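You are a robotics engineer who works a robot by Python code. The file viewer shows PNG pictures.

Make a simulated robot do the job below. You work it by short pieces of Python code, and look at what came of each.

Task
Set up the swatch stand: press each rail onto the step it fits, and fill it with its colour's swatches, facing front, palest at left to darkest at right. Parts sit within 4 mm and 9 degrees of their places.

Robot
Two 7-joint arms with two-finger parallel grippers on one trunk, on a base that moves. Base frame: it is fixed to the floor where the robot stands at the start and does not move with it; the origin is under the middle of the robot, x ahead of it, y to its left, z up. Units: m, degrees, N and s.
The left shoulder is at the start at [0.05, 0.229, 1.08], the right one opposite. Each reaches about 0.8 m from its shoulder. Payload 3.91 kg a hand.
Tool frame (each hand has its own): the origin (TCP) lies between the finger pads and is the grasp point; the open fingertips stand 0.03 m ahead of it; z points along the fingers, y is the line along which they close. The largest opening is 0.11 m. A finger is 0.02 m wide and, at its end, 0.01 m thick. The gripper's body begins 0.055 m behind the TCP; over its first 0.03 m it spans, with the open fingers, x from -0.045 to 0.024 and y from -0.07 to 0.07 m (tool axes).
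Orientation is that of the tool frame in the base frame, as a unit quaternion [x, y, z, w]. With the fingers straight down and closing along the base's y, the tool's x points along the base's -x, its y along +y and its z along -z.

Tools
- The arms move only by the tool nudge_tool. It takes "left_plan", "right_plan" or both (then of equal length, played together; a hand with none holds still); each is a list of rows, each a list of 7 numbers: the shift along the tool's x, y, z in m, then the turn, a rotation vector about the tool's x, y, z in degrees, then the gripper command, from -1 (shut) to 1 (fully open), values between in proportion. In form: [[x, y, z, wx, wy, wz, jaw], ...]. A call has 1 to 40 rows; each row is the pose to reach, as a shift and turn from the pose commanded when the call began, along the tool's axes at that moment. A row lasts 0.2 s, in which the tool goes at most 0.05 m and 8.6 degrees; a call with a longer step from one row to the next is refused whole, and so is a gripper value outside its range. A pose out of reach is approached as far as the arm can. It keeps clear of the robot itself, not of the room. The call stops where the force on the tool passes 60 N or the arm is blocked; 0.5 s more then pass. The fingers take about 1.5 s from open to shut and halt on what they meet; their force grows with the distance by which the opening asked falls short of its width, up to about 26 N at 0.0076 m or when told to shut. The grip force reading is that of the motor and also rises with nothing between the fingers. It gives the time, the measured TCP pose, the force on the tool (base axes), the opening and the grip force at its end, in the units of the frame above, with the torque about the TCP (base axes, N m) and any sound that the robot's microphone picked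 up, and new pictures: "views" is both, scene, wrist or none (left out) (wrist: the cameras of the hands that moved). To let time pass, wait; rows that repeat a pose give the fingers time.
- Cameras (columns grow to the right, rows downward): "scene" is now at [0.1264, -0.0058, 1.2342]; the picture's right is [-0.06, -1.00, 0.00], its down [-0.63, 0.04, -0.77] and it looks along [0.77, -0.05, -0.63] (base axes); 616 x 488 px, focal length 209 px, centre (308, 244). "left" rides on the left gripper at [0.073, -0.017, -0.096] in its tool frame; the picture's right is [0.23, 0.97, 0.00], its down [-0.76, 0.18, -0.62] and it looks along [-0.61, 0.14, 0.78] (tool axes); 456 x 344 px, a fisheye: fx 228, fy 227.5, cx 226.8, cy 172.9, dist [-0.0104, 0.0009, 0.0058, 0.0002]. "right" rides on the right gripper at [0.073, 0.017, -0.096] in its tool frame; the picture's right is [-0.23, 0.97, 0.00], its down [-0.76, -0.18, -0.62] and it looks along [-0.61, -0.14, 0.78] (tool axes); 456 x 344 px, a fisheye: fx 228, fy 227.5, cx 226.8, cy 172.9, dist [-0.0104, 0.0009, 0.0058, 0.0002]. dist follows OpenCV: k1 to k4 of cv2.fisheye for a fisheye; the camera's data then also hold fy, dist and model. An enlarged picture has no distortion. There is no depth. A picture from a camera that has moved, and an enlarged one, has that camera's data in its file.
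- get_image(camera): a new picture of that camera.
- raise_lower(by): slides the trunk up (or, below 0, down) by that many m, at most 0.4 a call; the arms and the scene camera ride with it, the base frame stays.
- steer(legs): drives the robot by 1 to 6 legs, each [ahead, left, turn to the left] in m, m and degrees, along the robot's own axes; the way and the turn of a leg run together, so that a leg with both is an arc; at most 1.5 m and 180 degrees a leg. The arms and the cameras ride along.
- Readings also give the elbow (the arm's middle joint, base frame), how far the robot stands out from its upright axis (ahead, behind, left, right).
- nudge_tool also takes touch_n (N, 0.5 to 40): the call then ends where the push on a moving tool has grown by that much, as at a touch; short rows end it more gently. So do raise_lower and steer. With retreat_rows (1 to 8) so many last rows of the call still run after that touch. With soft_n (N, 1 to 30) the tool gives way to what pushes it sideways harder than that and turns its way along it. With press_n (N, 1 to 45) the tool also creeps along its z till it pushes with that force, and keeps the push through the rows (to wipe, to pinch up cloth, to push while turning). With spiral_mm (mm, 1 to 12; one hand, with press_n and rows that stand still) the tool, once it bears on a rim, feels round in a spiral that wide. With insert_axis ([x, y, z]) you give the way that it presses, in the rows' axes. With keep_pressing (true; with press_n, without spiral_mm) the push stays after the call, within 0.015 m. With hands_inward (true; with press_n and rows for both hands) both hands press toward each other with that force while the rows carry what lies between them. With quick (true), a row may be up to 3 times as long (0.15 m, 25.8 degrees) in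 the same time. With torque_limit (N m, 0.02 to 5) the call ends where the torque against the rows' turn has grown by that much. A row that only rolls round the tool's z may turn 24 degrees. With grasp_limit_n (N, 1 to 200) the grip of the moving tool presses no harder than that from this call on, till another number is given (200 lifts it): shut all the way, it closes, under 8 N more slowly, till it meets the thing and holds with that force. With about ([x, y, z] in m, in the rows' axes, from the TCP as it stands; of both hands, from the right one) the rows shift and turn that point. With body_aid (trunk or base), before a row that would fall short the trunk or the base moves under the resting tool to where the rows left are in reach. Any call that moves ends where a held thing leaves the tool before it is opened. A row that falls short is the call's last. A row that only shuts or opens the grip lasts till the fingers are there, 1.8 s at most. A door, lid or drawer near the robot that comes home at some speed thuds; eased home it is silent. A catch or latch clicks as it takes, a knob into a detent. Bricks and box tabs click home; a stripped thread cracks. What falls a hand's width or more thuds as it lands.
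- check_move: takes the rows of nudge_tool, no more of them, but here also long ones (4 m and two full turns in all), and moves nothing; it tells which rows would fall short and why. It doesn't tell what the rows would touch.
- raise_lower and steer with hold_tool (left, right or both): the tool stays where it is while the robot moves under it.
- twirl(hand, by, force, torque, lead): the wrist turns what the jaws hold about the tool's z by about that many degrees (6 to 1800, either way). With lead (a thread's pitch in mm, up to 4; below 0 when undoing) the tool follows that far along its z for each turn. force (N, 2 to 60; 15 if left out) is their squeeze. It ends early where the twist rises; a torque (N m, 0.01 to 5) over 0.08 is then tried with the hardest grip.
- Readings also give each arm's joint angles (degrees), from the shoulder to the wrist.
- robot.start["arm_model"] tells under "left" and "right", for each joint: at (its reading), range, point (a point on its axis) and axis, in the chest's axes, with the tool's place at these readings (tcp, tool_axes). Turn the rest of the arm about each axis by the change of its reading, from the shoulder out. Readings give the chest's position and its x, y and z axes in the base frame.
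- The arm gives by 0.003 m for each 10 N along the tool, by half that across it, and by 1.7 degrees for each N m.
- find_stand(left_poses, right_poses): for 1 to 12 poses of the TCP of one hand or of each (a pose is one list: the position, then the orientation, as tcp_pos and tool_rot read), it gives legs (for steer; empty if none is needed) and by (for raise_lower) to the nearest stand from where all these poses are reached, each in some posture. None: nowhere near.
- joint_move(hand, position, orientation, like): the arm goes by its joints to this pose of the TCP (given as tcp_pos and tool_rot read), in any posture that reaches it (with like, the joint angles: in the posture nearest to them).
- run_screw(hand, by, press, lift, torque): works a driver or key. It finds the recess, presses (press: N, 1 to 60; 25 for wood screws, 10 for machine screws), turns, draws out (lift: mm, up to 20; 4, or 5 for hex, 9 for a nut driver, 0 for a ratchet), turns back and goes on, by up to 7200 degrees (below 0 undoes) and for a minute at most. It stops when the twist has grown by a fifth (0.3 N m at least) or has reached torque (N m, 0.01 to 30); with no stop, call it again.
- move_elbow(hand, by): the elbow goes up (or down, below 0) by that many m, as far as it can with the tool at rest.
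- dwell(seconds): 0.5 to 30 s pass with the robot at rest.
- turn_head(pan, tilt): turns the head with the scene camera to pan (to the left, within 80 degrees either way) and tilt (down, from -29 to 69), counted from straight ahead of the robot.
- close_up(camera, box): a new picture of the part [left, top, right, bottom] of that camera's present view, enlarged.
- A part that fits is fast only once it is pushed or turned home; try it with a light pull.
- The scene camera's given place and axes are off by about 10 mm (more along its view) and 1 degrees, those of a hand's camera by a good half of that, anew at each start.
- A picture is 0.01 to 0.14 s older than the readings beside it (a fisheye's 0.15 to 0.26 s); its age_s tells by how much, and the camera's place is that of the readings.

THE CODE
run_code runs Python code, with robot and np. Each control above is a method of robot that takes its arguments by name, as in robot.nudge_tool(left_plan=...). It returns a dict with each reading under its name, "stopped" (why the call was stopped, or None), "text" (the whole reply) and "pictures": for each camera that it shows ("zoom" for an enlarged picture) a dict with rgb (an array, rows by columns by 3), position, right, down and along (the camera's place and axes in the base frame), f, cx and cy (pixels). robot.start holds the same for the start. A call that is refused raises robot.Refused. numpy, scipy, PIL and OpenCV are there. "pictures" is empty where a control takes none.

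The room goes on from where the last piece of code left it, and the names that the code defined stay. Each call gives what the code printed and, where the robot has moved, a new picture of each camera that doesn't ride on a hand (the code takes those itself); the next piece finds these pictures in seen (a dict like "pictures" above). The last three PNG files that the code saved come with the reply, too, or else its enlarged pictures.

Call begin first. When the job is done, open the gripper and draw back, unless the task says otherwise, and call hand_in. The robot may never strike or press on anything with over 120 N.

Request:
begin()

```text
The code runs in /workdir/runs/start0.
time_s: 0.0
left_tcp_pos: [0.4969, 0.1777, 1.0351]
left_tool_rot: [0.0, 1.0, 0.001, 0.001]
left_force: [-0.3, 0.4, 0.2]
left_wrist_torque: [0.02, -0.02, 0.02]
left_opening: 0.1099
left_grip_force: 0.0
left_joint angles: [108.4, 36.1, -90.6, 86.3, -75.7, 101.1, -128.4]
left_elbow: [0.2996, 0.3966, 1.1646]
right_tcp_pos: [0.3663, -0.1991, 1.1281]
right_tool_rot: [0.001, 1.0, 0.0, 0.0]
right_force: [-0.8, 0.2, -0.8]
right_wrist_torque: [-0.01, 0.0, -0.02]
right_opening: 0.11
right_grip_force: 0.0
right_joint angles: [115.5, 46.9, -75.4, 106.6, -61.3, 115.2, -111.4]
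right_elbow: [0.2528, -0.4385, 1.1817]
trunk travel left (down, up): [-0.3, 0.203]
robot x, y, heading: [-0.0026, 0.0008, -0.0]
stands out: [0.544, 0.295, 0.458, 0.509]
chest position: [-0.0014, 0.0002, 1.0801]
chest axes: [[1.0, 0.0, 0.0], [0.0, 1.0, 0.0], [0.0, 0.0, 1.0]]
head pan, tilt: [-3.5, 39.2]
at 0 s; pictures: scene
```

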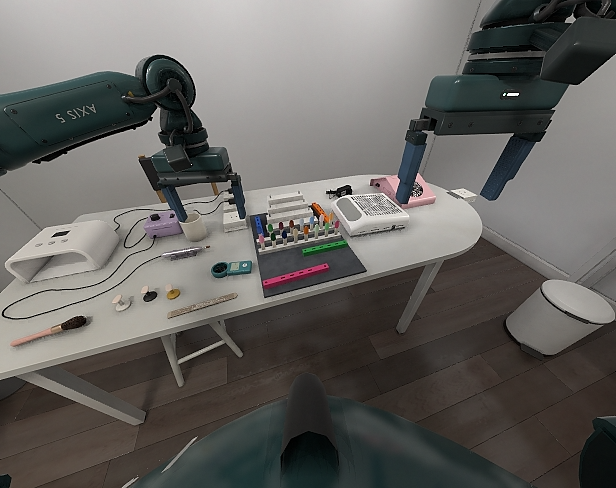

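```python
r=robot.close_up(camera="scene", box=[230,175,380,305])
print(r['text'])
print(robot.start.keys())
print(robot.start['arm_model'])
z=r['pictures']['zoom']; print({k:v for k,v in z.items() if k!='rgb'}, z['rgb'].shape)
import time
```

```text
3.75 times; it has an f, cx and cy of its own
dict_keys(['stopped', 'text', 'time_s', 'left_tcp_pos', 'left_tool_rot', 'left_force', 'left_wrist_torque', 'left_opening', 'left_grip_force', 'left_joint angles', 'left_elbow', 'right_tcp_pos', 'right_tool_rot', 'right_force', 'right_wrist_torque', 'right_opening', 'right_grip_force', 'right_joint angles', 'right_elbow', 'trunk travel left (down, up)', 'robot x, y, heading', 'stands out', 'chest position', 'chest axes', 'head pan, tilt', 'pictures', 'arm_model'])
{'left': {'at': [108.4, 36.08, -90.59, 86.31, -75.67, 101.06, -128.4], 'range': [[-66.0, 170.0], [-23.0, 147.0], [-147.0, 147.0], [2.0, 144.0], [-164.0, 164.0], [-115.0, 115.0], [-172.0, 172.0]], 'point': [[0.05, 0.1646, 0.0], [0.05, 0.229, 0.0], [0.1213, 0.2838, 0.0237], [0.299, 0.3954, 0.0826], [0.3721, 0.3344, 0.1059], [0.4966, 0.1776, 0.1451], [0.4966, 0.1776, 0.0901]], 'axis': [[0.0, -1.0, 0.0], [-0.3157, 0.0, 0.9489], [-0.7669, -0.5889, -0.2552], [0.3099, 0.0083, -0.9507], [-0.6102, 0.7686, -0.1922], [0.7832, 0.6218, 0.0003], [-0.0005, 0.0, 1.0]], 'slides': [False, False, False, False, False, False, False], 'tcp': [0.4967, 0.1776, -0.0449], 'tool_axes': [[-1.0, -0.0008, -0.0005], [-0.0008, 1.0, 0.0], [0.0005, 0.0, -1.0]]}, 'right': {'at': [115.52, 46.92, -75.37, 106.64, -61.32, 115.16, -111.41], 'range': [[-66.0, 170.0], [-23.0, 147.0], [-147.0, 147.0], [2.0, 144.0], [-164.0, 164.0], [-115.0, 115.0], [-172.0, 172.0]], 'point': [[0.05, -0.1646, 0.0], [0.05, -0.229, 0.0], [0.1073, -0.2969, 0.0274], [0.2517, -0.4422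, 0.1019], [0.2982, -0.3716, 0.1514], [0.3656, -0.1997, 0.2383], [0.3656, -0.1997, 0.1833]], 'axis': [[0.0, -1.0, 0.0], [0.4308, 0.0, -0.9024], [0.6164, -0.7304, 0.2943], [-0.5833, -0.1725, 0.7937], [0.3303, 0.8424, 0.4258], [-0.931, 0.3651, -0.0002], [0.0005, 0.0006, -1.0]], 'slides': [False, False, False, False, False, False, False], 'tcp': [0.3657, -0.1996, 0.0483], 'tool_axes': [[-1.0, 0.0001, -0.0005], [0.0001, 1.0, 0.0006], [0.0005, 0.0006, -1.0]]}}
{'position': array([ 0.1264, -0.0058,  1.2342]), 'right': array([-0.0605, -0.9982,  0.    ]), 'down': array([-0.6314,  0.0383, -0.7745]), 'along': array([ 0.7731, -0.0469, -0.6326]), 'f': 784.8, 'cx': 319.3, 'cy': 259.0, 'age_s': 0.029} (488, 616, 3)
at 0 s; pictures: 002_zoom.png
```

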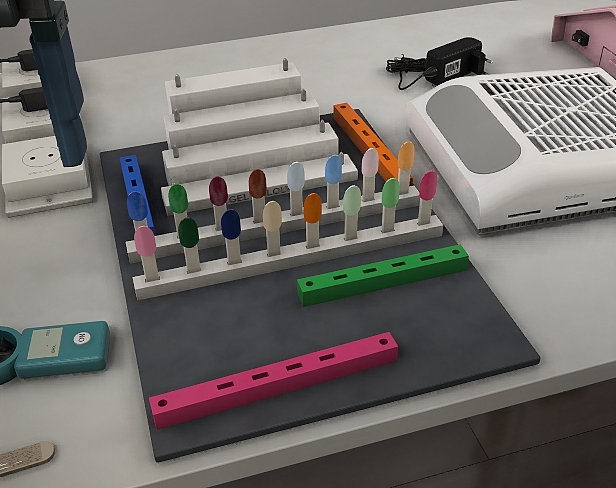

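```python
from PIL import Image
import cv2
def save(p,name,scale=1):
    im=Image.fromarray(p['rgb'] if isinstance(p,dict) else p)
    if scale!=1: im=im.resize((int(im.width*scale),int(im.height*scale)),Image.LANCZOS)
    im.save(name)
r=robot.close_up(camera="scene", box=[250,180,350,260]); save(r['pictures']['zoom'],'a.png',2)
r=robot.get_image(camera="left"); print(r['text']); save(r['pictures']['left'],'b.png',2);print({k:v for k,v in r['pictures']['left'].items() if k!='rgb'})
r=robot.get_image(camera="right"); save(r['pictures']['right'],'c.png',2)
```

```text
taken
{'position': array([0.4246, 0.1597, 1.1305]), 'right': array([-2.279e-01,  9.737e-01,  6.000e-04]), 'down': array([0.762 , 0.1779, 0.6226]), 'along': array([ 0.6063,  0.1424, -0.7825]), 'f': 228.0, 'cx': 226.8, 'cy': 172.9, 'fy': 227.5, 'dist': array([-0.0104,  0.0009,  0.0058,  0.0002]), 'model': 'fisheye', 'age_s': 0.19}
at 0 s; pictures: a.png, b.png, c.png
```

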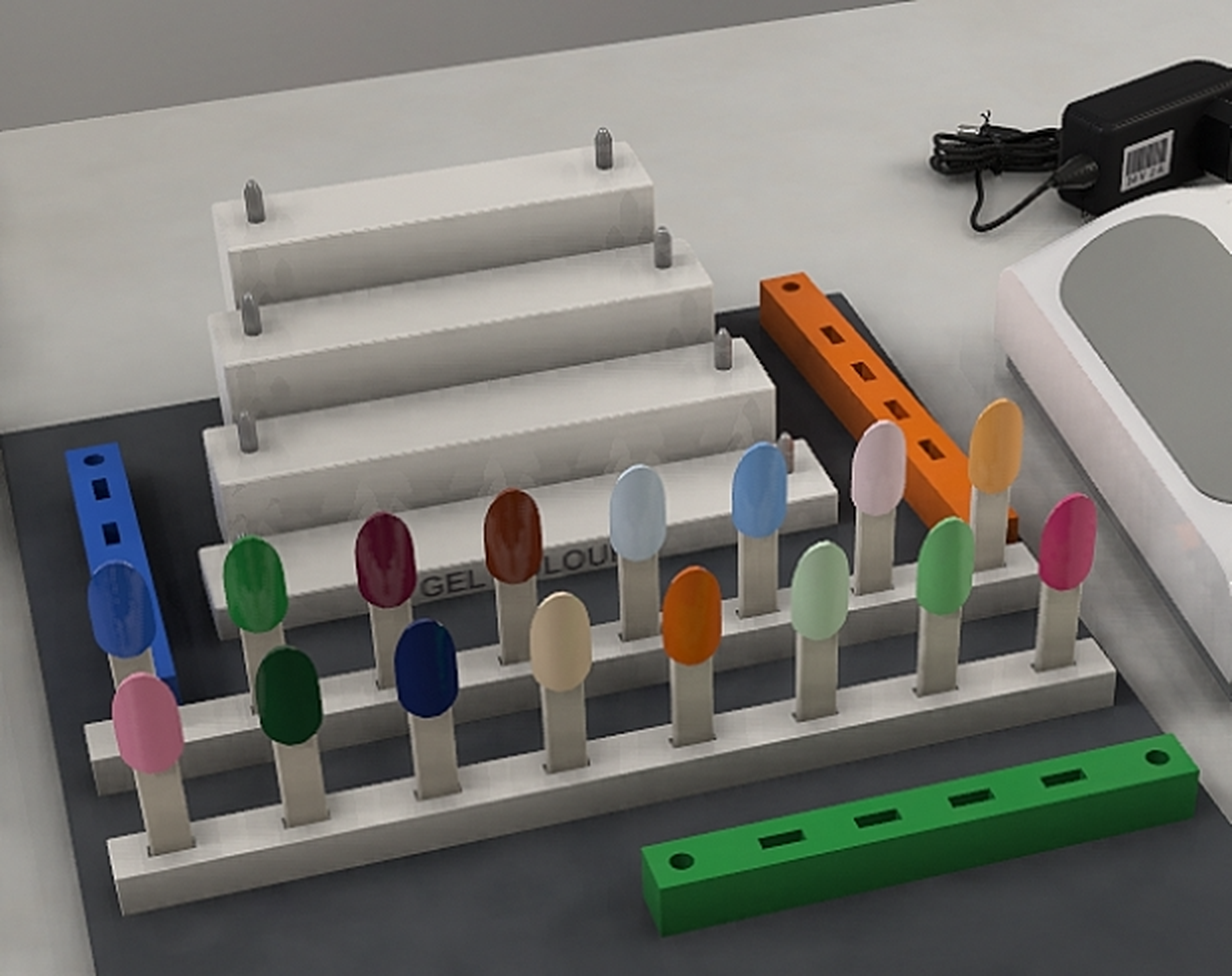

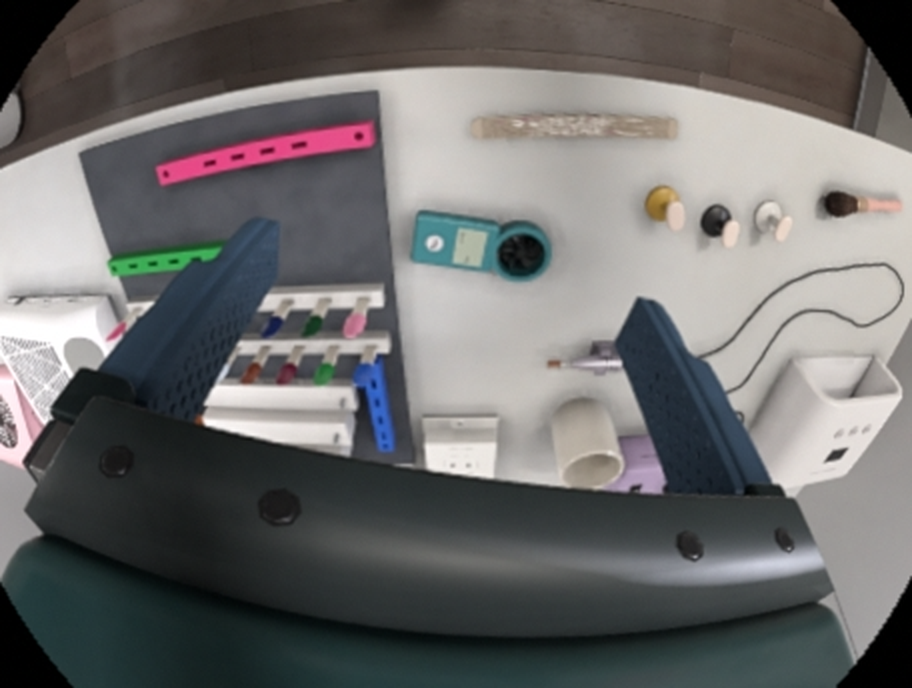

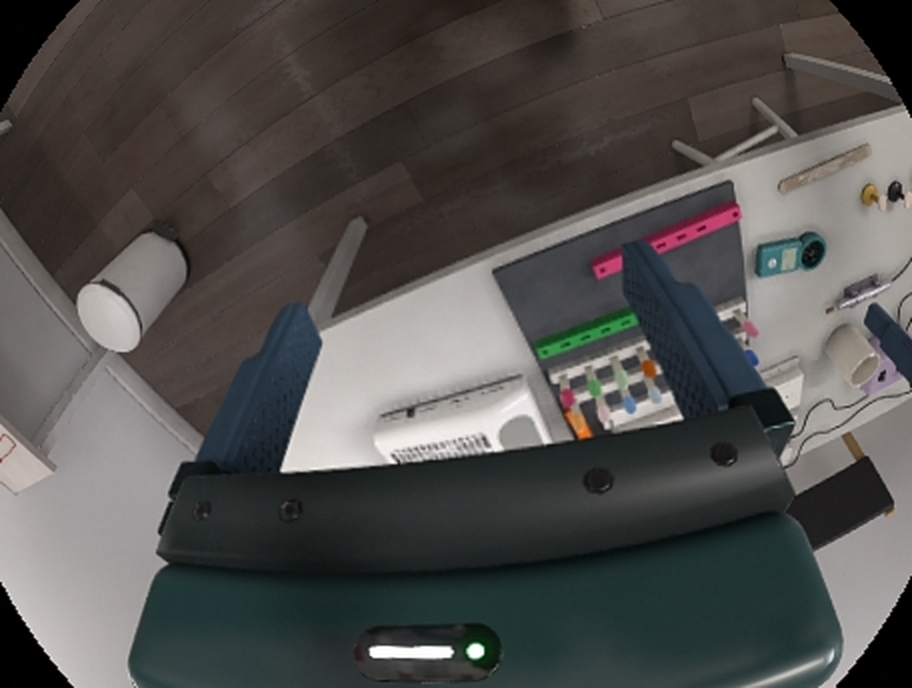

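```python
from scipy.spatial.transform import Rotation as Rot
np.set_printoptions(precision=4,suppress=True,linewidth=160)
def ray(p,u,v):
    if p.get('model')=='fisheye':
        K=np.array([[p['f'],0,p['cx']],[0,p['fy'],p['cy']],[0,0,1.]])
        x=(u-p['cx'])/p['f']; y=(v-p['cy'])/p['fy']; td=np.hypot(x,y); th=td; k=p['dist']
        for _ in range(20): th=td/(1+k[0]*th**2+k[1]*th**4+k[2]*th**6+k[3]*th**8)
        d=np.array([x/td*np.sin(th),y/td*np.sin(th),np.cos(th)])
    else:
        d=np.array([(u-p['cx'])/p['f'],(v-p['cy'])/p.get('fy',p['f']),1.])
    w=d[0]*np.array(p['right'])+d[1]*np.array(p['down'])+d[2]*np.array(p['along'])
    return np.array(p['position']),w/np.linalg.norm(w)
def proj(p,X):
    X=np.atleast_2d(X)-np.array(p['position'])
    x,y,z=X@p['right'],X@p['down'],X@p['along']
    if p.get('model')=='fisheye':
        r=np.hypot(x,y); th=np.arctan2(r,z);k=p['dist']
        td=th*(1+k[0]*th**2+k[1]*th**4+k[2]*th**6+k[3]*th**8)
        o=np.stack([p['cx']+p['f']*td*x/r,p['cy']+p['fy']*td*y/r],1)
    else:
        o=np.stack([p['cx']+p['f']*x/z,p['cy']+p.get('fy',p['f'])*y/z],1)
    return o.squeeze()
def onz(p,u,v,z):
    o,d=ray(p,u,v); return o+d*(z-o[2])/d[2]
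def tri(rays):
    A=np.zeros((3,3));b=np.zeros(3)
    for o,d in rays:
        M=np.eye(3)-np.outer(d,d);A+=M;b+=M@o
    X=np.linalg.solve(A,b)
    return X,[float(np.linalg.norm(np.cross(X-o,d))) for o,d in rays]
S0=robot.close_up(camera="scene", box=[230,175,380,305])['pictures']['zoom']
L0=robot.get_image(camera="left")['pictures']['left']
R0=robot.get_image(camera="right")['pictures']['right']
print(tri([ray(S0,162,403),ray(L0,359/2,135/2),ray(R0,736/2,212/2)]))
print(tri([ray(S0,384,342),ray(L0,166/2,174/2),ray(R0,601/2,269/2)]))
print(tri([ray(S0,128,160),ray(L0,387/2,446/2)]))
print(tri([ray(S0,156,460),ray(L0,379/2,91/2),ray(R0,732/2,182/2)]))
print(tri([ray(S0,540,360),ray(L0,80/2,153/2),ray(R0,493/2,270/2)]))
```

```text
(array([0.5145, 0.0976, 0.7817]), [0.010219122552589796, 0.008877473921534486, 0.0029931986175670967])
(array([ 0.5673, -0.077 ,  0.7792]), [0.008958049783633909, 0.006262302336506796, 0.0031644182267405335])
(array([0.949 , 0.1799, 0.7218]), [0.005649574912571988, 0.005649574912571832])
(array([0.4821, 0.1028, 0.7595]), [0.011108864377934945, 0.010673666611006606, 0.005436802168878586])
(array([ 0.5548, -0.202 ,  0.7625]), [0.010813293134304479, 0.006046604193938351, 0.0054572186264728205])
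at 0 s; pictures: 006_zoom.png
```

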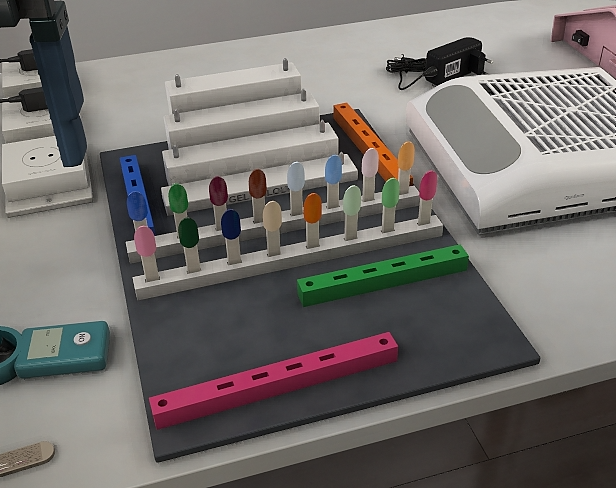

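```python
r=robot.turn_head(pan=10,tilt=69); save(r['pictures']['scene'],'a.png',2); SA=r['pictures']['scene']
r=robot.turn_head(pan=50,tilt=50); save(r['pictures']['scene'],'b.png',2)
r=robot.turn_head(pan=0,tilt=45); print(r['text'])
q=[0,1,0,0]
def Rtool(yaw,base=None):
    return (Rot.from_euler('z',yaw,degrees=True)*Rot.from_quat([0,1,0,0]))
for yaw in (13+90,13-90):
  for h in ('left','right'):
    poses=[list(p)+list(Rtool(yaw).as_quat()) for p in ([0.88,0.10,0.92],[0.88,0.0,0.92],[0.68,0.13,0.84],[0.73,-0.11,0.84],[0.55,0.0,0.80])]
    print(h,yaw,robot.find_stand(**{h+'_poses':poses})['text'])
```

```text
time_s: 4.4
left_tcp_pos: [0.4969, 0.1777, 1.0352]
left_tool_rot: [0.0, 1.0, 0.001, 0.001]
left_force: [-0.7, -0.1, -0.1]
left_wrist_torque: [0.01, -0.02, -0.01]
left_opening: 0.1099
left_grip_force: 0.1
left_joint angles: [108.4, 36.1, -90.6, 86.3, -75.7, 101.1, -128.4]
left_elbow: [0.2996, 0.3966, 1.1646]
right_tcp_pos: [0.3663, -0.1991, 1.1281]
right_tool_rot: [0.001, 1.0, 0.0, 0.0]
right_force: [1.1, -0.4, 0.4]
right_wrist_torque: [0.03, 0.01, 0.01]
right_opening: 0.11
right_grip_force: 0.0
right_joint angles: [115.5, 46.9, -75.4, 106.6, -61.3, 115.2, -111.4]
right_elbow: [0.2528, -0.4385, 1.1817]
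trunk travel left (down, up): [-0.3, 0.203]
robot x, y, heading: [-0.0026, 0.0008, -0.0]
stands out: [0.544, 0.295, 0.458, 0.509]
chest position: [-0.0014, 0.0002, 1.0801]
chest axes: [[1.0, 0.0, 0.0], [0.0, 1.0, 0.0], [0.0, 0.0, 1.0]]
head pan, tilt: [0.0, 45.0]
left 103 legs: [[0.225, -0.075, 0.0], [0.0, 0.0, -30.0]]
by: 0.1
right 103 legs: [[0.225, 0.3, 0.0], [0.0, 0.0, 30.0]]
by: 0.0
left -77 legs: [[0.225, -0.075, 0.0], [0.0, 0.0, -30.0]]
by: 0.1
right -77 legs: [[0.225, 0.3, 0.0], [0.0, 0.0, 30.0]]
by: 0.0
at 4 s; pictures: scene, a.png, b.png
```

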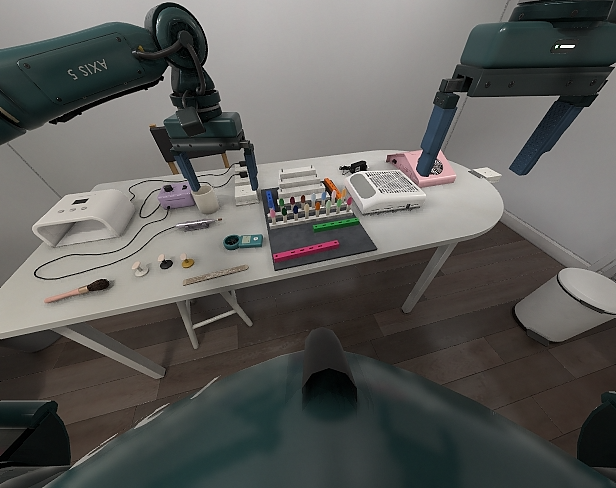

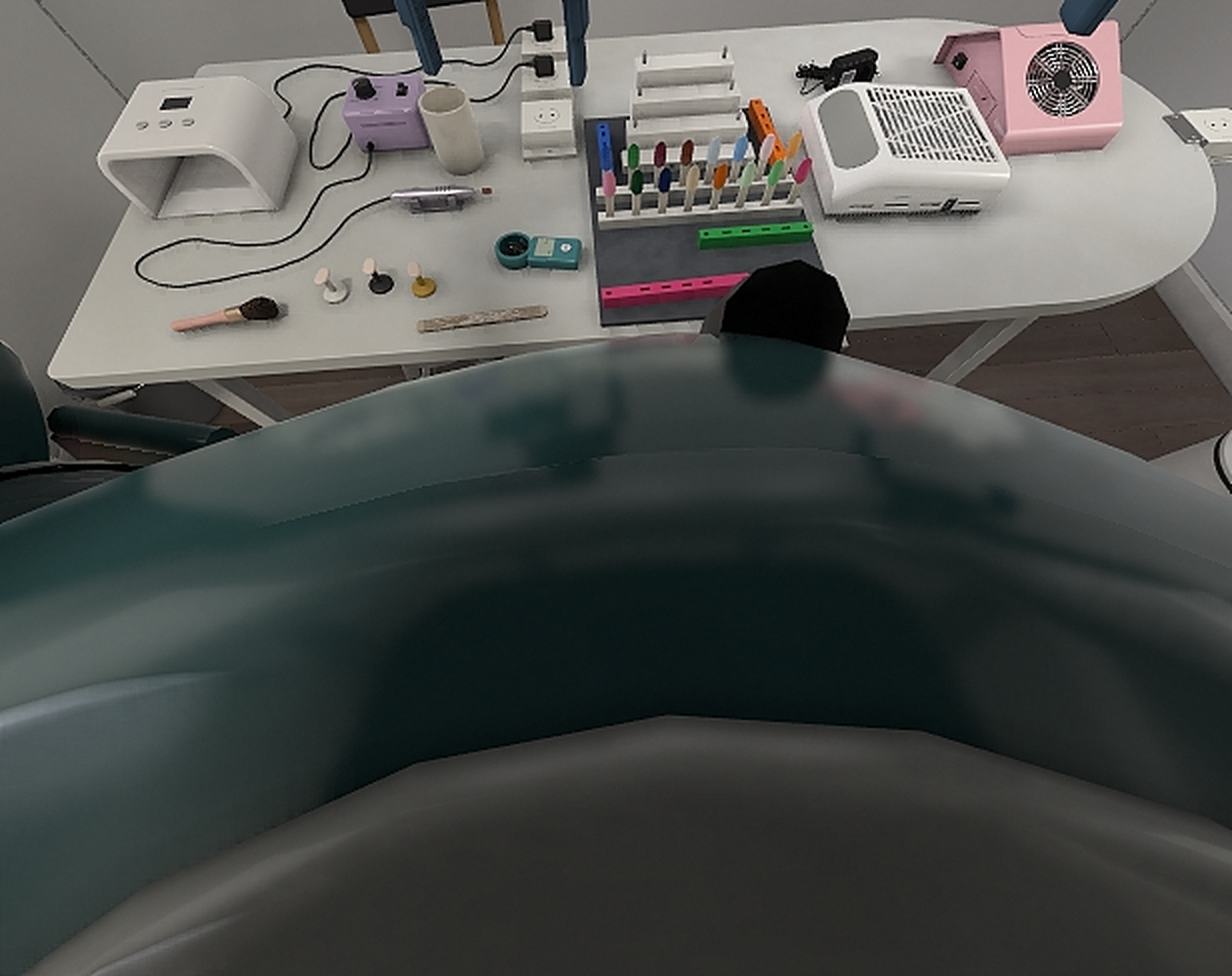

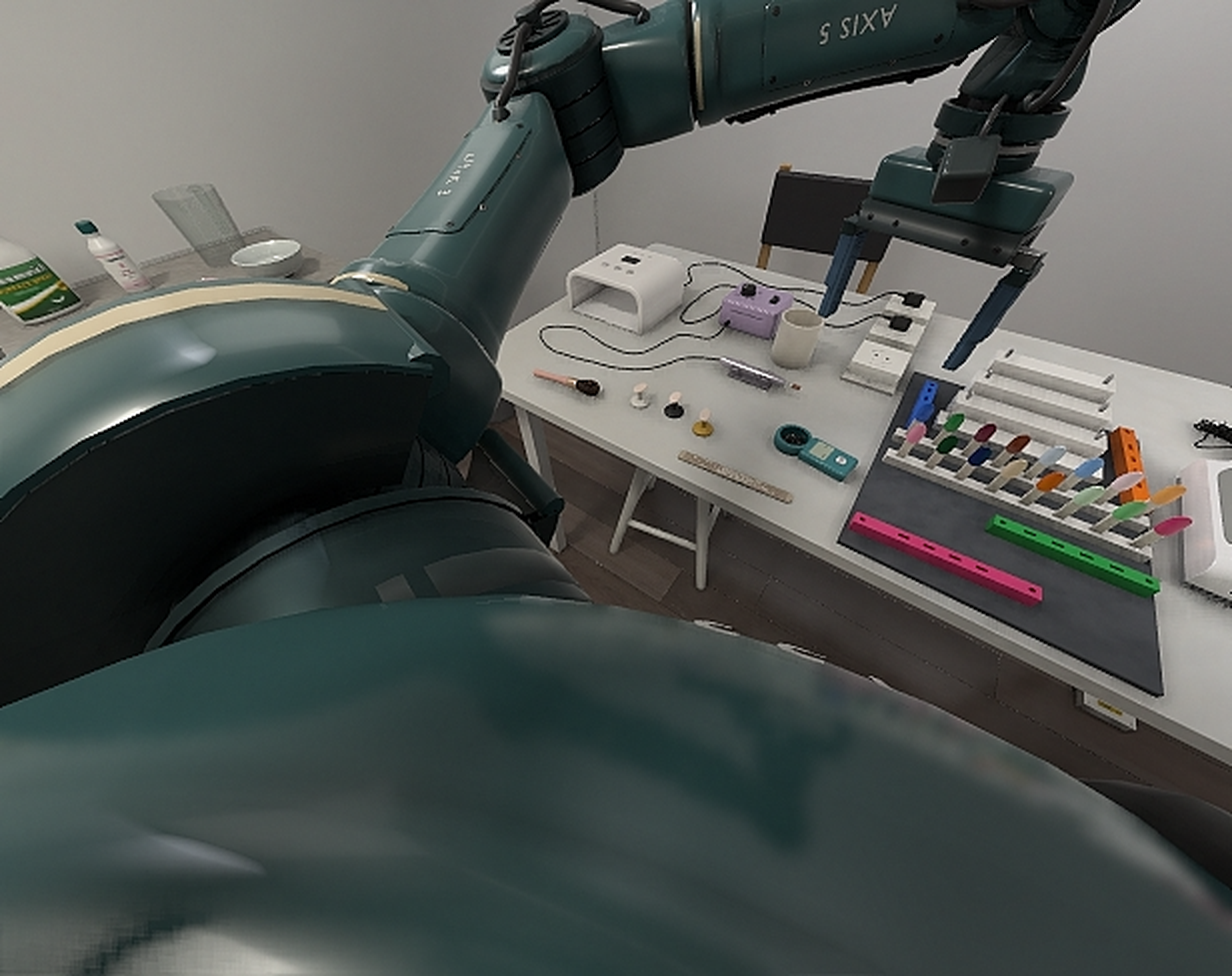

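```python
ST={'r':r}
JAW={'left':1.0,'right':1.0}
def upd(r):
    if 'left_tcp_pos' in r: ST['r']=r
    return r
def pose(h,r=None):
    r=r or ST['r']; return np.array(r[h+'_tcp_pos'],float),Rot.from_quat(r[h+'_tool_rot'])
def brief(r,h):
    p,R=pose(h,r)
    print(h,'t',r['time_s'],'stop',r['stopped'],'p',p,'q',np.array(r[h+'_tool_rot']),'F',r[h+'_force'],'T',r[h+'_wrist_torque'],'open',r[h+'_opening'],'grip',r[h+'_grip_force'],'J',r[h+'_joint angles'])
def jw(w): return float(np.clip(w/0.055-1,-1,1))
def mkrows(h,wps,jaw=None,v=0.03,w=7.0,hold=0):
    p0,R0=pose(h); rows=[]; pa,Ra=p0,R0
    j=JAW[h] if jaw is None else jaw
    for wp in wps:
        pb=np.array(wp[0],float) if wp[0] is not None else pa; Rb=wp[1] if wp[1] is not None else Ra
        vv=wp[2] if len(wp)>2 else v
        rv=(Ra.inv()*Rb).as_rotvec()
        n=max(1,int(np.ceil(np.linalg.norm(pb-pa)/vv-1e-9)),int(np.ceil(np.degrees(np.linalg.norm(rv))/w)))
        for i in range(1,n+1):
            s=i/n; p=pa+(pb-pa)*s; R=Ra*Rot.from_rotvec(rv*s)
            rows.append([*map(float,R0.inv().apply(p-p0)),*map(float,(R0.inv()*R).as_rotvec(degrees=True)),j])
        pa,Ra=pb,Rb
    rows+= [rows[-1]]*hold
    return rows
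def move(h,wps,jaw=None,v=0.03,w=7.0,hold=0,quiet=False,**kw):
    rows=mkrows(h,wps,jaw,v,w,hold)
    assert len(rows)<=40,len(rows)
    r=upd(robot.nudge_tool(**{h+'_plan':rows},**kw))
    if jaw is not None: JAW[h]=jaw
    if not quiet or r['stopped']: brief(r,h)
    return r
def check(h,wps,v=0.04,w=8.0):
    r=robot.check_move(**{h+'_plan':mkrows(h,wps,None,v,w)}); print(r['text']); return r
sc=seen['scene']
print('legs',onz(sc,160,377,0),onz(sc,406,311,0),'chair',onz(sc,196,347,0),onz(sc,250,325,0))
for uv in [(156,460),(540,360),(100,152),(350,108)]: print(onz(S0,*uv,0.76))
p,R=pose('left')
check('left',[(p,Rtool(-90)),(p,Rtool(-170))])
check('left',[(p,Rtool(90)),(p,Rtool(170))])
```

```text
legs [0.3955 0.7492 0.    ] [ 0.7525 -0.6156  0.    ] chair [0.5393 0.6214 0.    ] [0.6637 0.3459 0.    ]
[0.4825 0.0916 0.76  ]
[ 0.5634 -0.2148  0.76  ]
[0.9147 0.1983 0.76  ]
[ 1.0013 -0.0973  0.76  ]
left hand would fall short: row 7, 8, 9, 10, 11, 12, 13, 14, 15, 16, 17, 18, 19, 20, 21, 22, 23 (row 7: joint 6, 7 at its end (1 is at the shoulder); short by 0.001 m and 6.0 degrees; another posture of the arm reaches the last pose; with body_aid the robot looks for a place from which the rows are in reach)
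every row is in reach
at 4 s; pictures: scene
```

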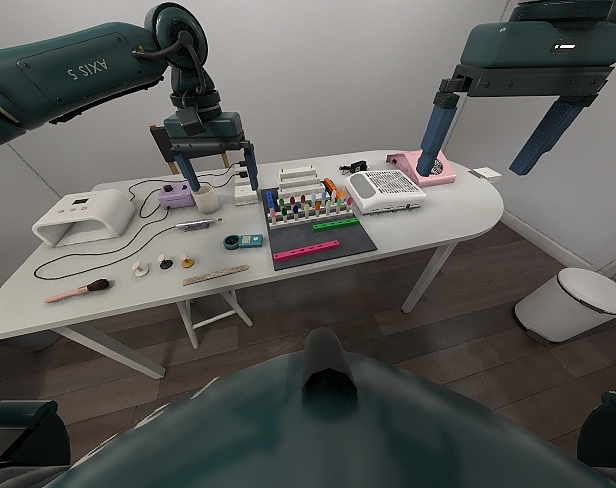

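```python
p,R=pose('left')
r=move('left',[(p,Rtool(90)),(p,Rtool(170))],views='wrist')
LB=r['pictures']['left']; save(LB,'a.png',2)
print({k:v for k,v in LB.items() if k!='rgb'})
```

```text
left t 9.7 stop None p [0.4965 0.1777 1.0352] q [ 0.996 -0.084 -0.001  0.003] F [0.1, -0.3, 0.4] T [-0.01, 0.01, -0.03] open 0.1099 grip 0.0 J [118.0, 35.1, -104.7, 86.2, -67.3, 93.4, 39.2]
{'position': array([0.5712, 0.1829, 1.1315]), 'right': array([ 0.0603, -0.9981,  0.0069]), 'down': array([-0.78  , -0.0427,  0.6243]), 'along': array([-0.6229, -0.043 , -0.7812]), 'f': 228.0, 'cx': 226.8, 'cy': 172.9, 'fy': 227.5, 'dist': array([-0.0104,  0.0009,  0.0058,  0.0002]), 'model': 'fisheye', 'age_s': 0.203}
at 10 s; pictures: scene, a.png
```

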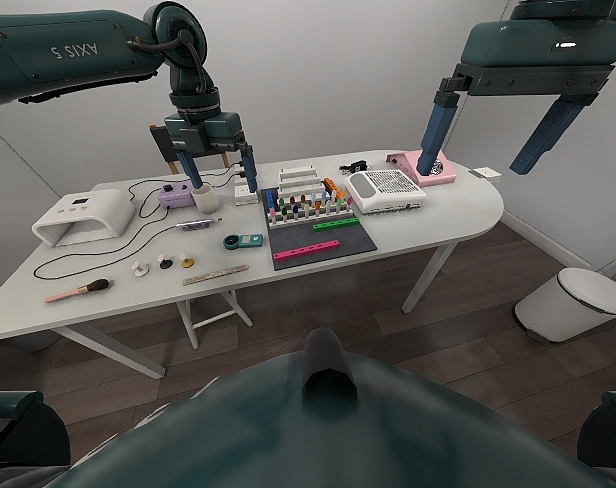

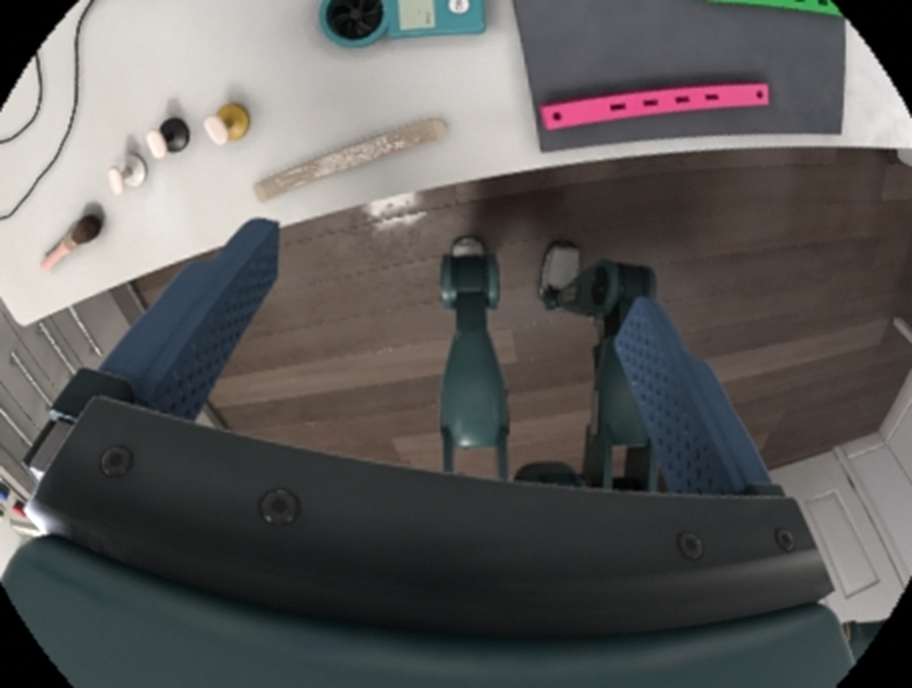

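```python
p,R=pose('left')
Rt=Rot.from_euler('y',40,degrees=True)*Rtool(170)
print(Rt.apply([0,0,1]))
check('left',[(p+[-0.08,0,0],Rt)])
```

```text
[-0.6428 -0.     -0.766 ]
every row is in reach
at 10 s; pictures: scene
```

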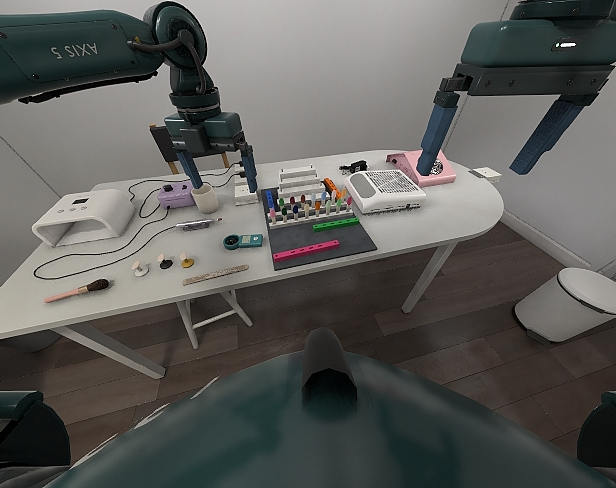

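```python
r=move('left',[(p+[-0.08,0,0],Rt)],views='wrist')
LB1=r['pictures']['left']; save(LB1,'a.png',2)
Rt2=Rot.from_euler('z',40,degrees=True)*Rt
c=check('left',[(p+[-0.14,0.15,0],Rt2)])
if 'every row' in c['text']:
    r=move('left',[(p+[-0.14,0.15,0],Rt2)],views='wrist')
    LB2=r['pictures']['left']; save(LB2,'b.png',2)
```

```text
left t 11.3 stop None p [0.4158 0.178  1.0352] q [ 0.937 -0.083 -0.34   0.027] F [-0.8, -0.3, -0.4] T [-0.02, -0.01, 0.01] open 0.1099 grip 0.1 J [115.9, 29.5, -113.6, 77.7, -37.9, 114.6, 37.5]
every row is in reach
left t 13.0 stop None p [0.357  0.3284 1.0347] q [ 0.908  0.242 -0.309  0.147] F [0.2, 0.3, 0.5] T [0.0, 0.02, 0.01] open 0.1099 grip 0.0 J [127.9, 66.2, -121.4, 92.8, -37.9, 109.5, 60.4]
at 13 s; pictures: scene, a.png, b.png
```

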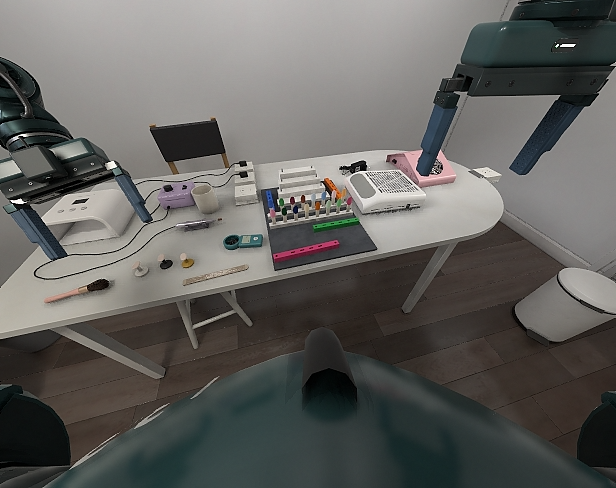

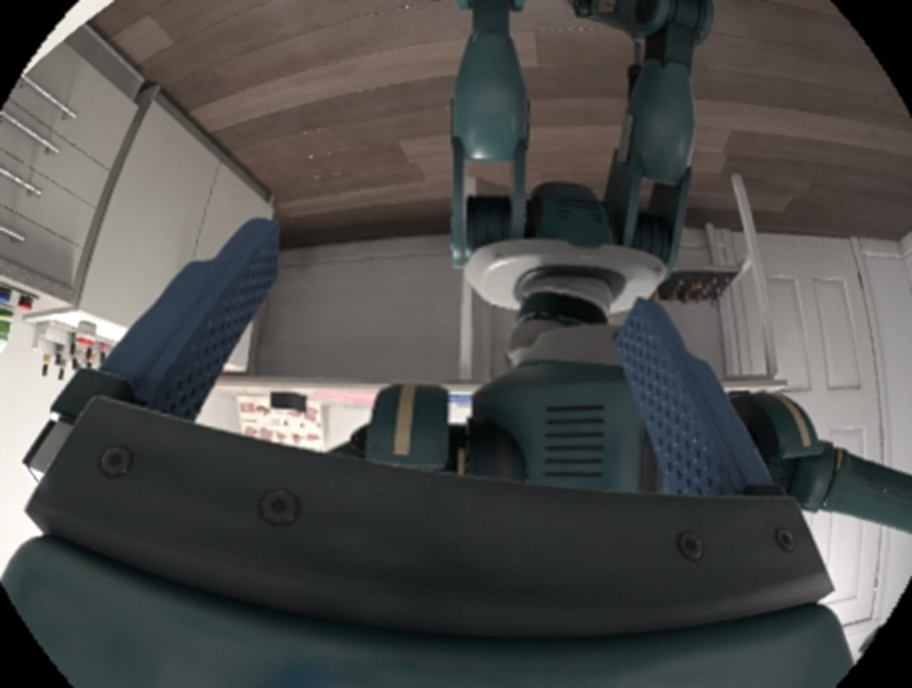

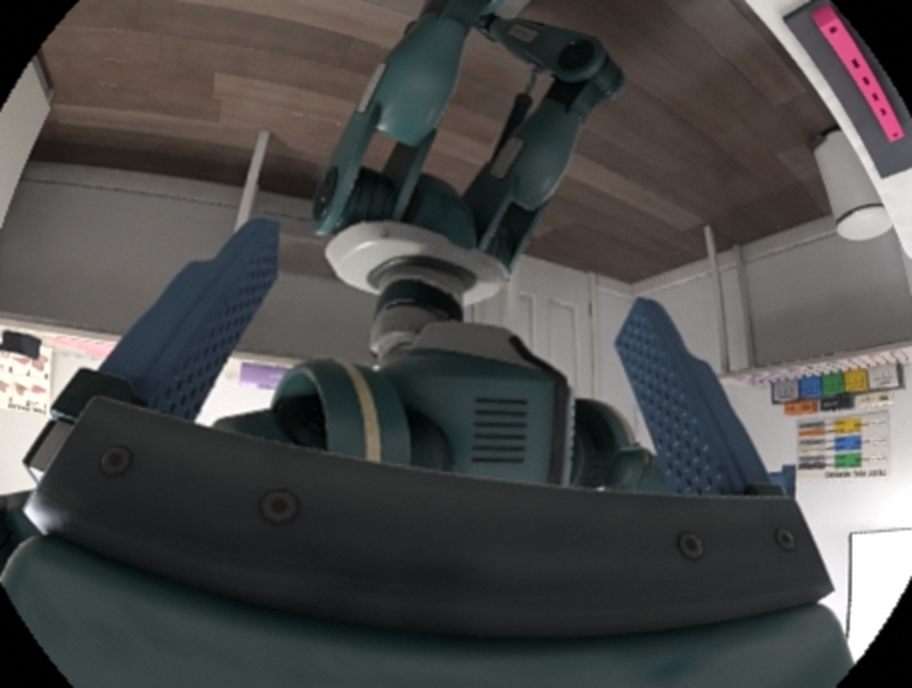

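```python
def t2(a,b): return tri([ray(LB1,a[0]/2,a[1]/2),ray(LB2,b[0]/2,b[1]/2)])
print('waist front',t2((565,305),(432,292)))
print('vent',t2((575,408),(502,399)))
print('thigh L cover top',t2((490,160),(410,143)))
print('thigh R cover top',t2((660,183),(530,206)))
print('knee R',t2((655,12),(575,52)))
for z in (0.70,0.74,0.78,0.82):
    print(z,[onz(LB1,u/2,v/2,z)[:2] for u,v in [(466,270),(500,245),(565,238),(640,252),(668,272)]],[onz(LB2,u/2,v/2,z)[:2] for u,v in [(325,255),(360,226),(430,228),(510,275)]])
r=move('left',[([0.42,0.25,1.06],Rtool(170)),([0.42,0.25,1.06],Rtool(103))])
```

```text
waist front (array([-0.0337,  0.0199,  0.8697]), [0.009488548462066376, 0.0094885484620664])
vent (array([0.1344, 0.0578, 1.0255]), [0.00435109896743791, 0.004351098967438043])
thigh L cover top (array([0.044 , 0.1323, 0.7053]), [0.005486772943447361, 0.005486772943447287])
thigh R cover top (array([ 0.0442, -0.1084,  0.7059]), [0.007289099420818549, 0.007289099420818521])
knee R (array([ 0.1655, -0.1018,  0.4429]), [0.019106774369268806, 0.01910677436926886])
0.7 [array([-0.3886,  0.1367]), array([-0.2476,  0.081 ]), array([-0.1947, -0.0316]), array([-0.2202, -0.1934]), array([-0.3035, -0.3003])] [array([-0.3814,  0.0335]), array([-0.212,  0.049]), array([-0.1326, -0.0487]), array([-0.1873, -0.3277])]
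0.74 [array([-0.2862,  0.1416]), array([-0.1608,  0.092 ]), array([-0.1138, -0.0081]), array([-0.1365, -0.1519]), array([-0.2105, -0.247 ])] [array([-0.2896,  0.075 ]), array([-0.139 ,  0.0888]), array([-0.0684,  0.0019]), array([-0.1171, -0.2461])]
0.78 [array([-0.1837,  0.1464]), array([-0.074 ,  0.1031]), array([-0.0328,  0.0155]), array([-0.0527, -0.1104]), array([-0.1175, -0.1936])] [array([-0.1978,  0.1165]), array([-0.066 ,  0.1286]), array([-0.0042,  0.0525]), array([-0.0468, -0.1645])]
0.82 [array([-0.0813,  0.1513]), array([0.0128, 0.1141]), array([0.0481, 0.039 ]), array([ 0.031 , -0.0689]), array([-0.0246, -0.1402])] [array([-0.106,  0.158]), array([0.007 , 0.1683]), array([0.0599, 0.1031]), array([ 0.0234, -0.0829])]
left t 16.9 stop None p [0.4213 0.2499 1.0598] q [ 0.782 -0.624 -0.003 -0.002] F [0.3, 0.2, -0.5] T [0.0, -0.03, 0.04] open 0.1099 grip 0.0 J [126.1, 52.4, -104.8, 103.5, -65.8, 99.5, -27.0]
at 17 s; pictures: scene
```

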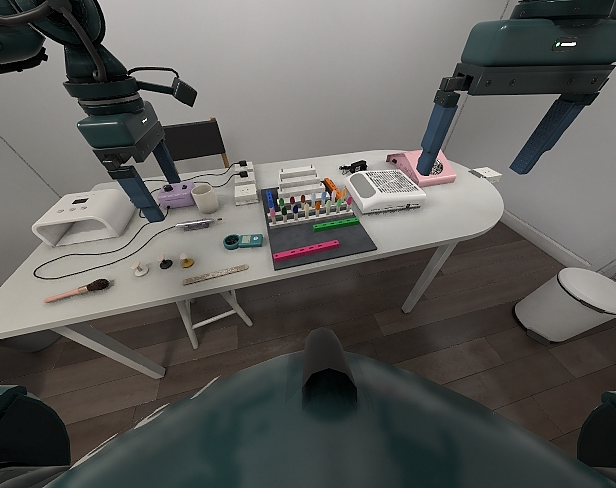

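```python
r=upd(robot.raise_lower(by=0.08)); print(r['stopped'],r['chest position'])
r=upd(robot.steer(legs=[[0.265,-0.09,0],[0,0,-21]])); print(r['text'])
r=upd(robot.turn_head(pan=35,tilt=45))
```

```text
None [0.0006, 0.0004, 1.16]
time_s: 25.6
left_tcp_pos: [0.7424, 0.0187, 1.1395]
left_tool_rot: [-0.675, 0.738, 0.003, 0.002]
left_force: [0.3, 1.1, -0.3]
left_wrist_torque: [0.01, 0.01, -0.01]
left_opening: 0.1099
left_grip_force: 0.0
left_joint angles: [126.8, 52.3, -105.8, 103.6, -65.5, 98.9, -27.0]
left_elbow: [0.6139, 0.285, 1.2782]
right_tcp_pos: [0.5511, -0.391, 1.2081]
right_tool_rot: [0.156, 0.988, 0.001, 0.0]
right_force: [-0.2, 0.3, 0.2]
right_wrist_torque: [-0.02, -0.02, -0.01]
right_opening: 0.11
right_grip_force: 0.0
right_joint angles: [115.6, 46.9, -75.5, 106.6, -61.3, 115.1, -111.4]
right_elbow: [0.3661, -0.5843, 1.2601]
trunk travel left (down, up): [-0.38, 0.123]
robot x, y, heading: [0.265, -0.0876, -17.9]
stands out: [0.491, 0.295, 0.531, 0.509]
chest position: [0.2671, -0.0882, 1.1602]
chest axes: [[0.9508, -0.3098, 0.0], [0.3098, 0.9508, 0.0], [0.0, 0.0, 1.0]]
head pan, tilt: [-0.1, 45.0]
stops so far: 1
stopped in leg 2: the robot was blocked (the scanner: something stands in the base's way); the commanded pose is now the measured one
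at 27 s; pictures: scene
```

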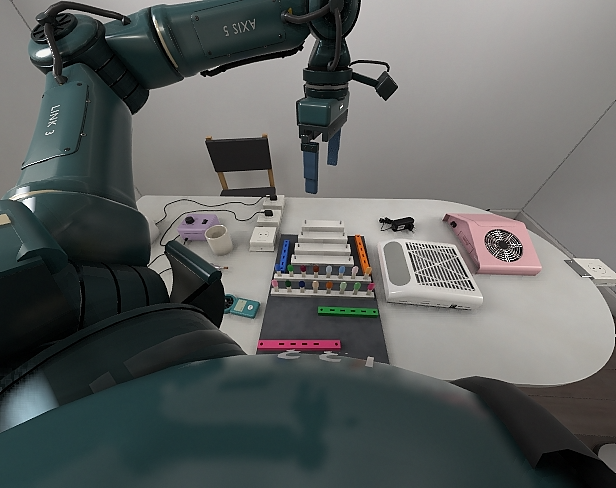

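```python
TH=14.0
def T2B(a,b,z):
    c,s=np.cos(np.radians(TH)),np.sin(np.radians(TH)); return np.array([a*c-b*s,a*s+b*c,z])
def B2T(p):
    c,s=np.cos(np.radians(TH)),np.sin(np.radians(TH)); p=np.asarray(p); return np.stack([p[...,0]*c+p[...,1]*s,-p[...,0]*s+p[...,1]*c,p[...,2]],-1)
ang=np.radians(32)
r=upd(robot.steer(legs=[[-0.015*np.cos(ang),-0.015*np.sin(ang),0]])); print(r['stopped'],r['robot x, y, heading'])
r=upd(robot.turn_head(pan=32,tilt=45))
poses=[list(T2B(*q))+list(Rtool(104).as_quat()) for q in ([0.91,-0.23,0.92],[0.91,-0.13,0.92],[0.91,-0.23,1.0],[0.68,-0.05,0.84],[0.68,-0.33,0.84],[0.53,-0.14,0.78],[0.63,-0.27,0.78])]
print(robot.find_stand(left_poses=poses)['text'])
S1=robot.close_up(camera="scene", box=[250,210,390,365])['pictures']['zoom']; save(S1,'a.png',2)
S2=robot.close_up(camera="scene", box=[260,212,370,300])['pictures']['zoom']; save(S2,'b.png',2)
```

```text
None [0.2513, -0.0926, -18.1]
legs: [[0.075, -0.15, 0.0], [0.0, 0.0, -30.0]]
by: 0.0
at 29 s; pictures: scene, a.png, b.png
```

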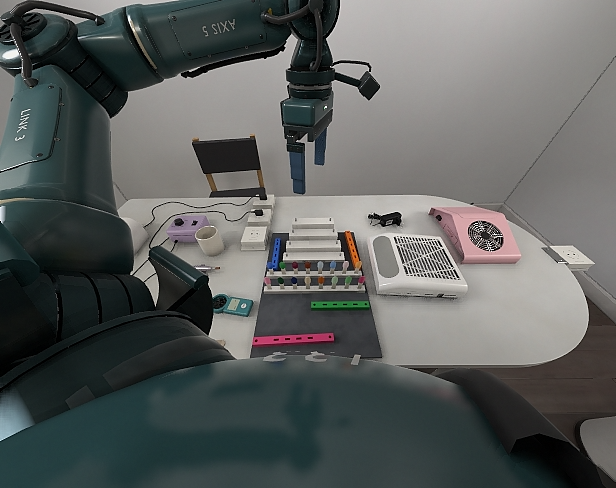

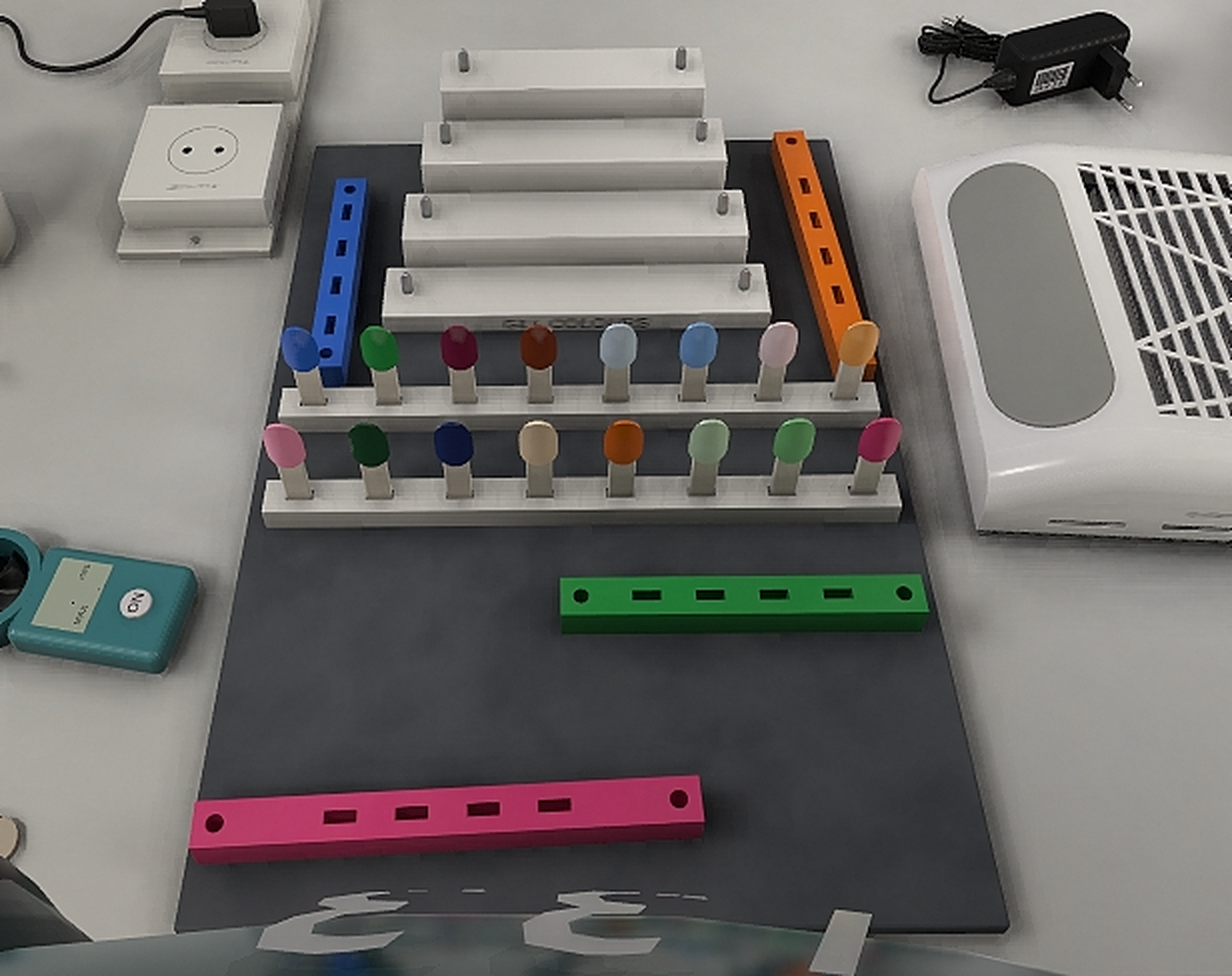

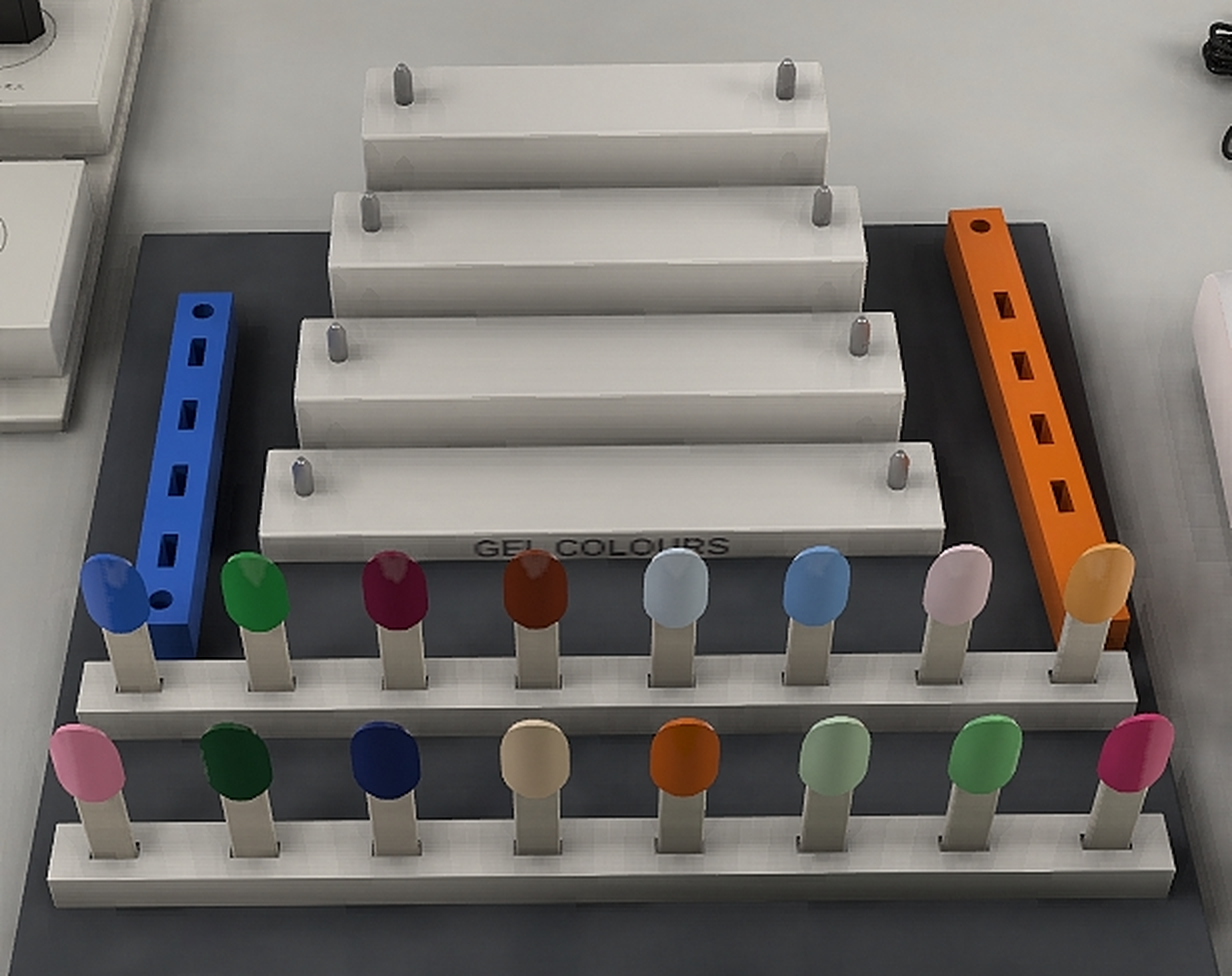

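```python
for q in ([0.91,-0.23,0.92],[0.91,-0.13,0.92],[0.91,-0.23,1.0],[0.68,-0.05,0.84],[0.68,-0.33,0.84],[0.53,-0.14,0.78],[0.63,-0.27,0.78]):
    print(q,end=' '); 
    rows=mkrows('left',[(T2B(q[0],q[1],1.05),Rtool(104)),(T2B(*q),None)],v=0.04)
    print(len(rows),robot.check_move(left_plan=rows)['text'])
for n,uv in dict(pinkL=(214,823),pinkR=(679,799),grL=(581,596),grR=(904,593),blF=(349,189),blN=(326,353),orF=(791,141)).items():
    print(n,B2T(onz(S1,uv[0]/2,uv[1]/2,0.78)))
```

```text
[0.91, -0.23, 0.92] 10 every row is in reach
[0.91, -0.13, 0.92] 10 every row is in reach
[0.91, -0.23, 1.0] 8 every row is in reach
[0.68, -0.05, 0.84] 10 every row is in reach
[0.68, -0.33, 0.84] 11 every row is in reach
[0.53, -0.14, 0.78] 13 left hand would fall short: row 7, 8, 9, 10, 11, 12, 13 (row 7: joint 4 at its end (1 is at the shoulder); short by 0.036 m and 0.0 degrees; another posture of the arm reaches the last pose; with body_aid the robot looks for a place from which the rows are in reach)
[0.63, -0.27, 0.78] 12 every row is in reach
pinkL [ 0.5317 -0.0398  0.78  ]
pinkR [ 0.5409 -0.2196  0.78  ]
grL [ 0.6277 -0.1832  0.78  ]
grR [ 0.6292 -0.3246  0.78  ]
blF [ 0.8842 -0.0553  0.78  ]
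blN [ 0.7635 -0.0561  0.78  ]
orF [ 0.9257 -0.3149  0.78  ]
at 29 s; pictures: scene
```

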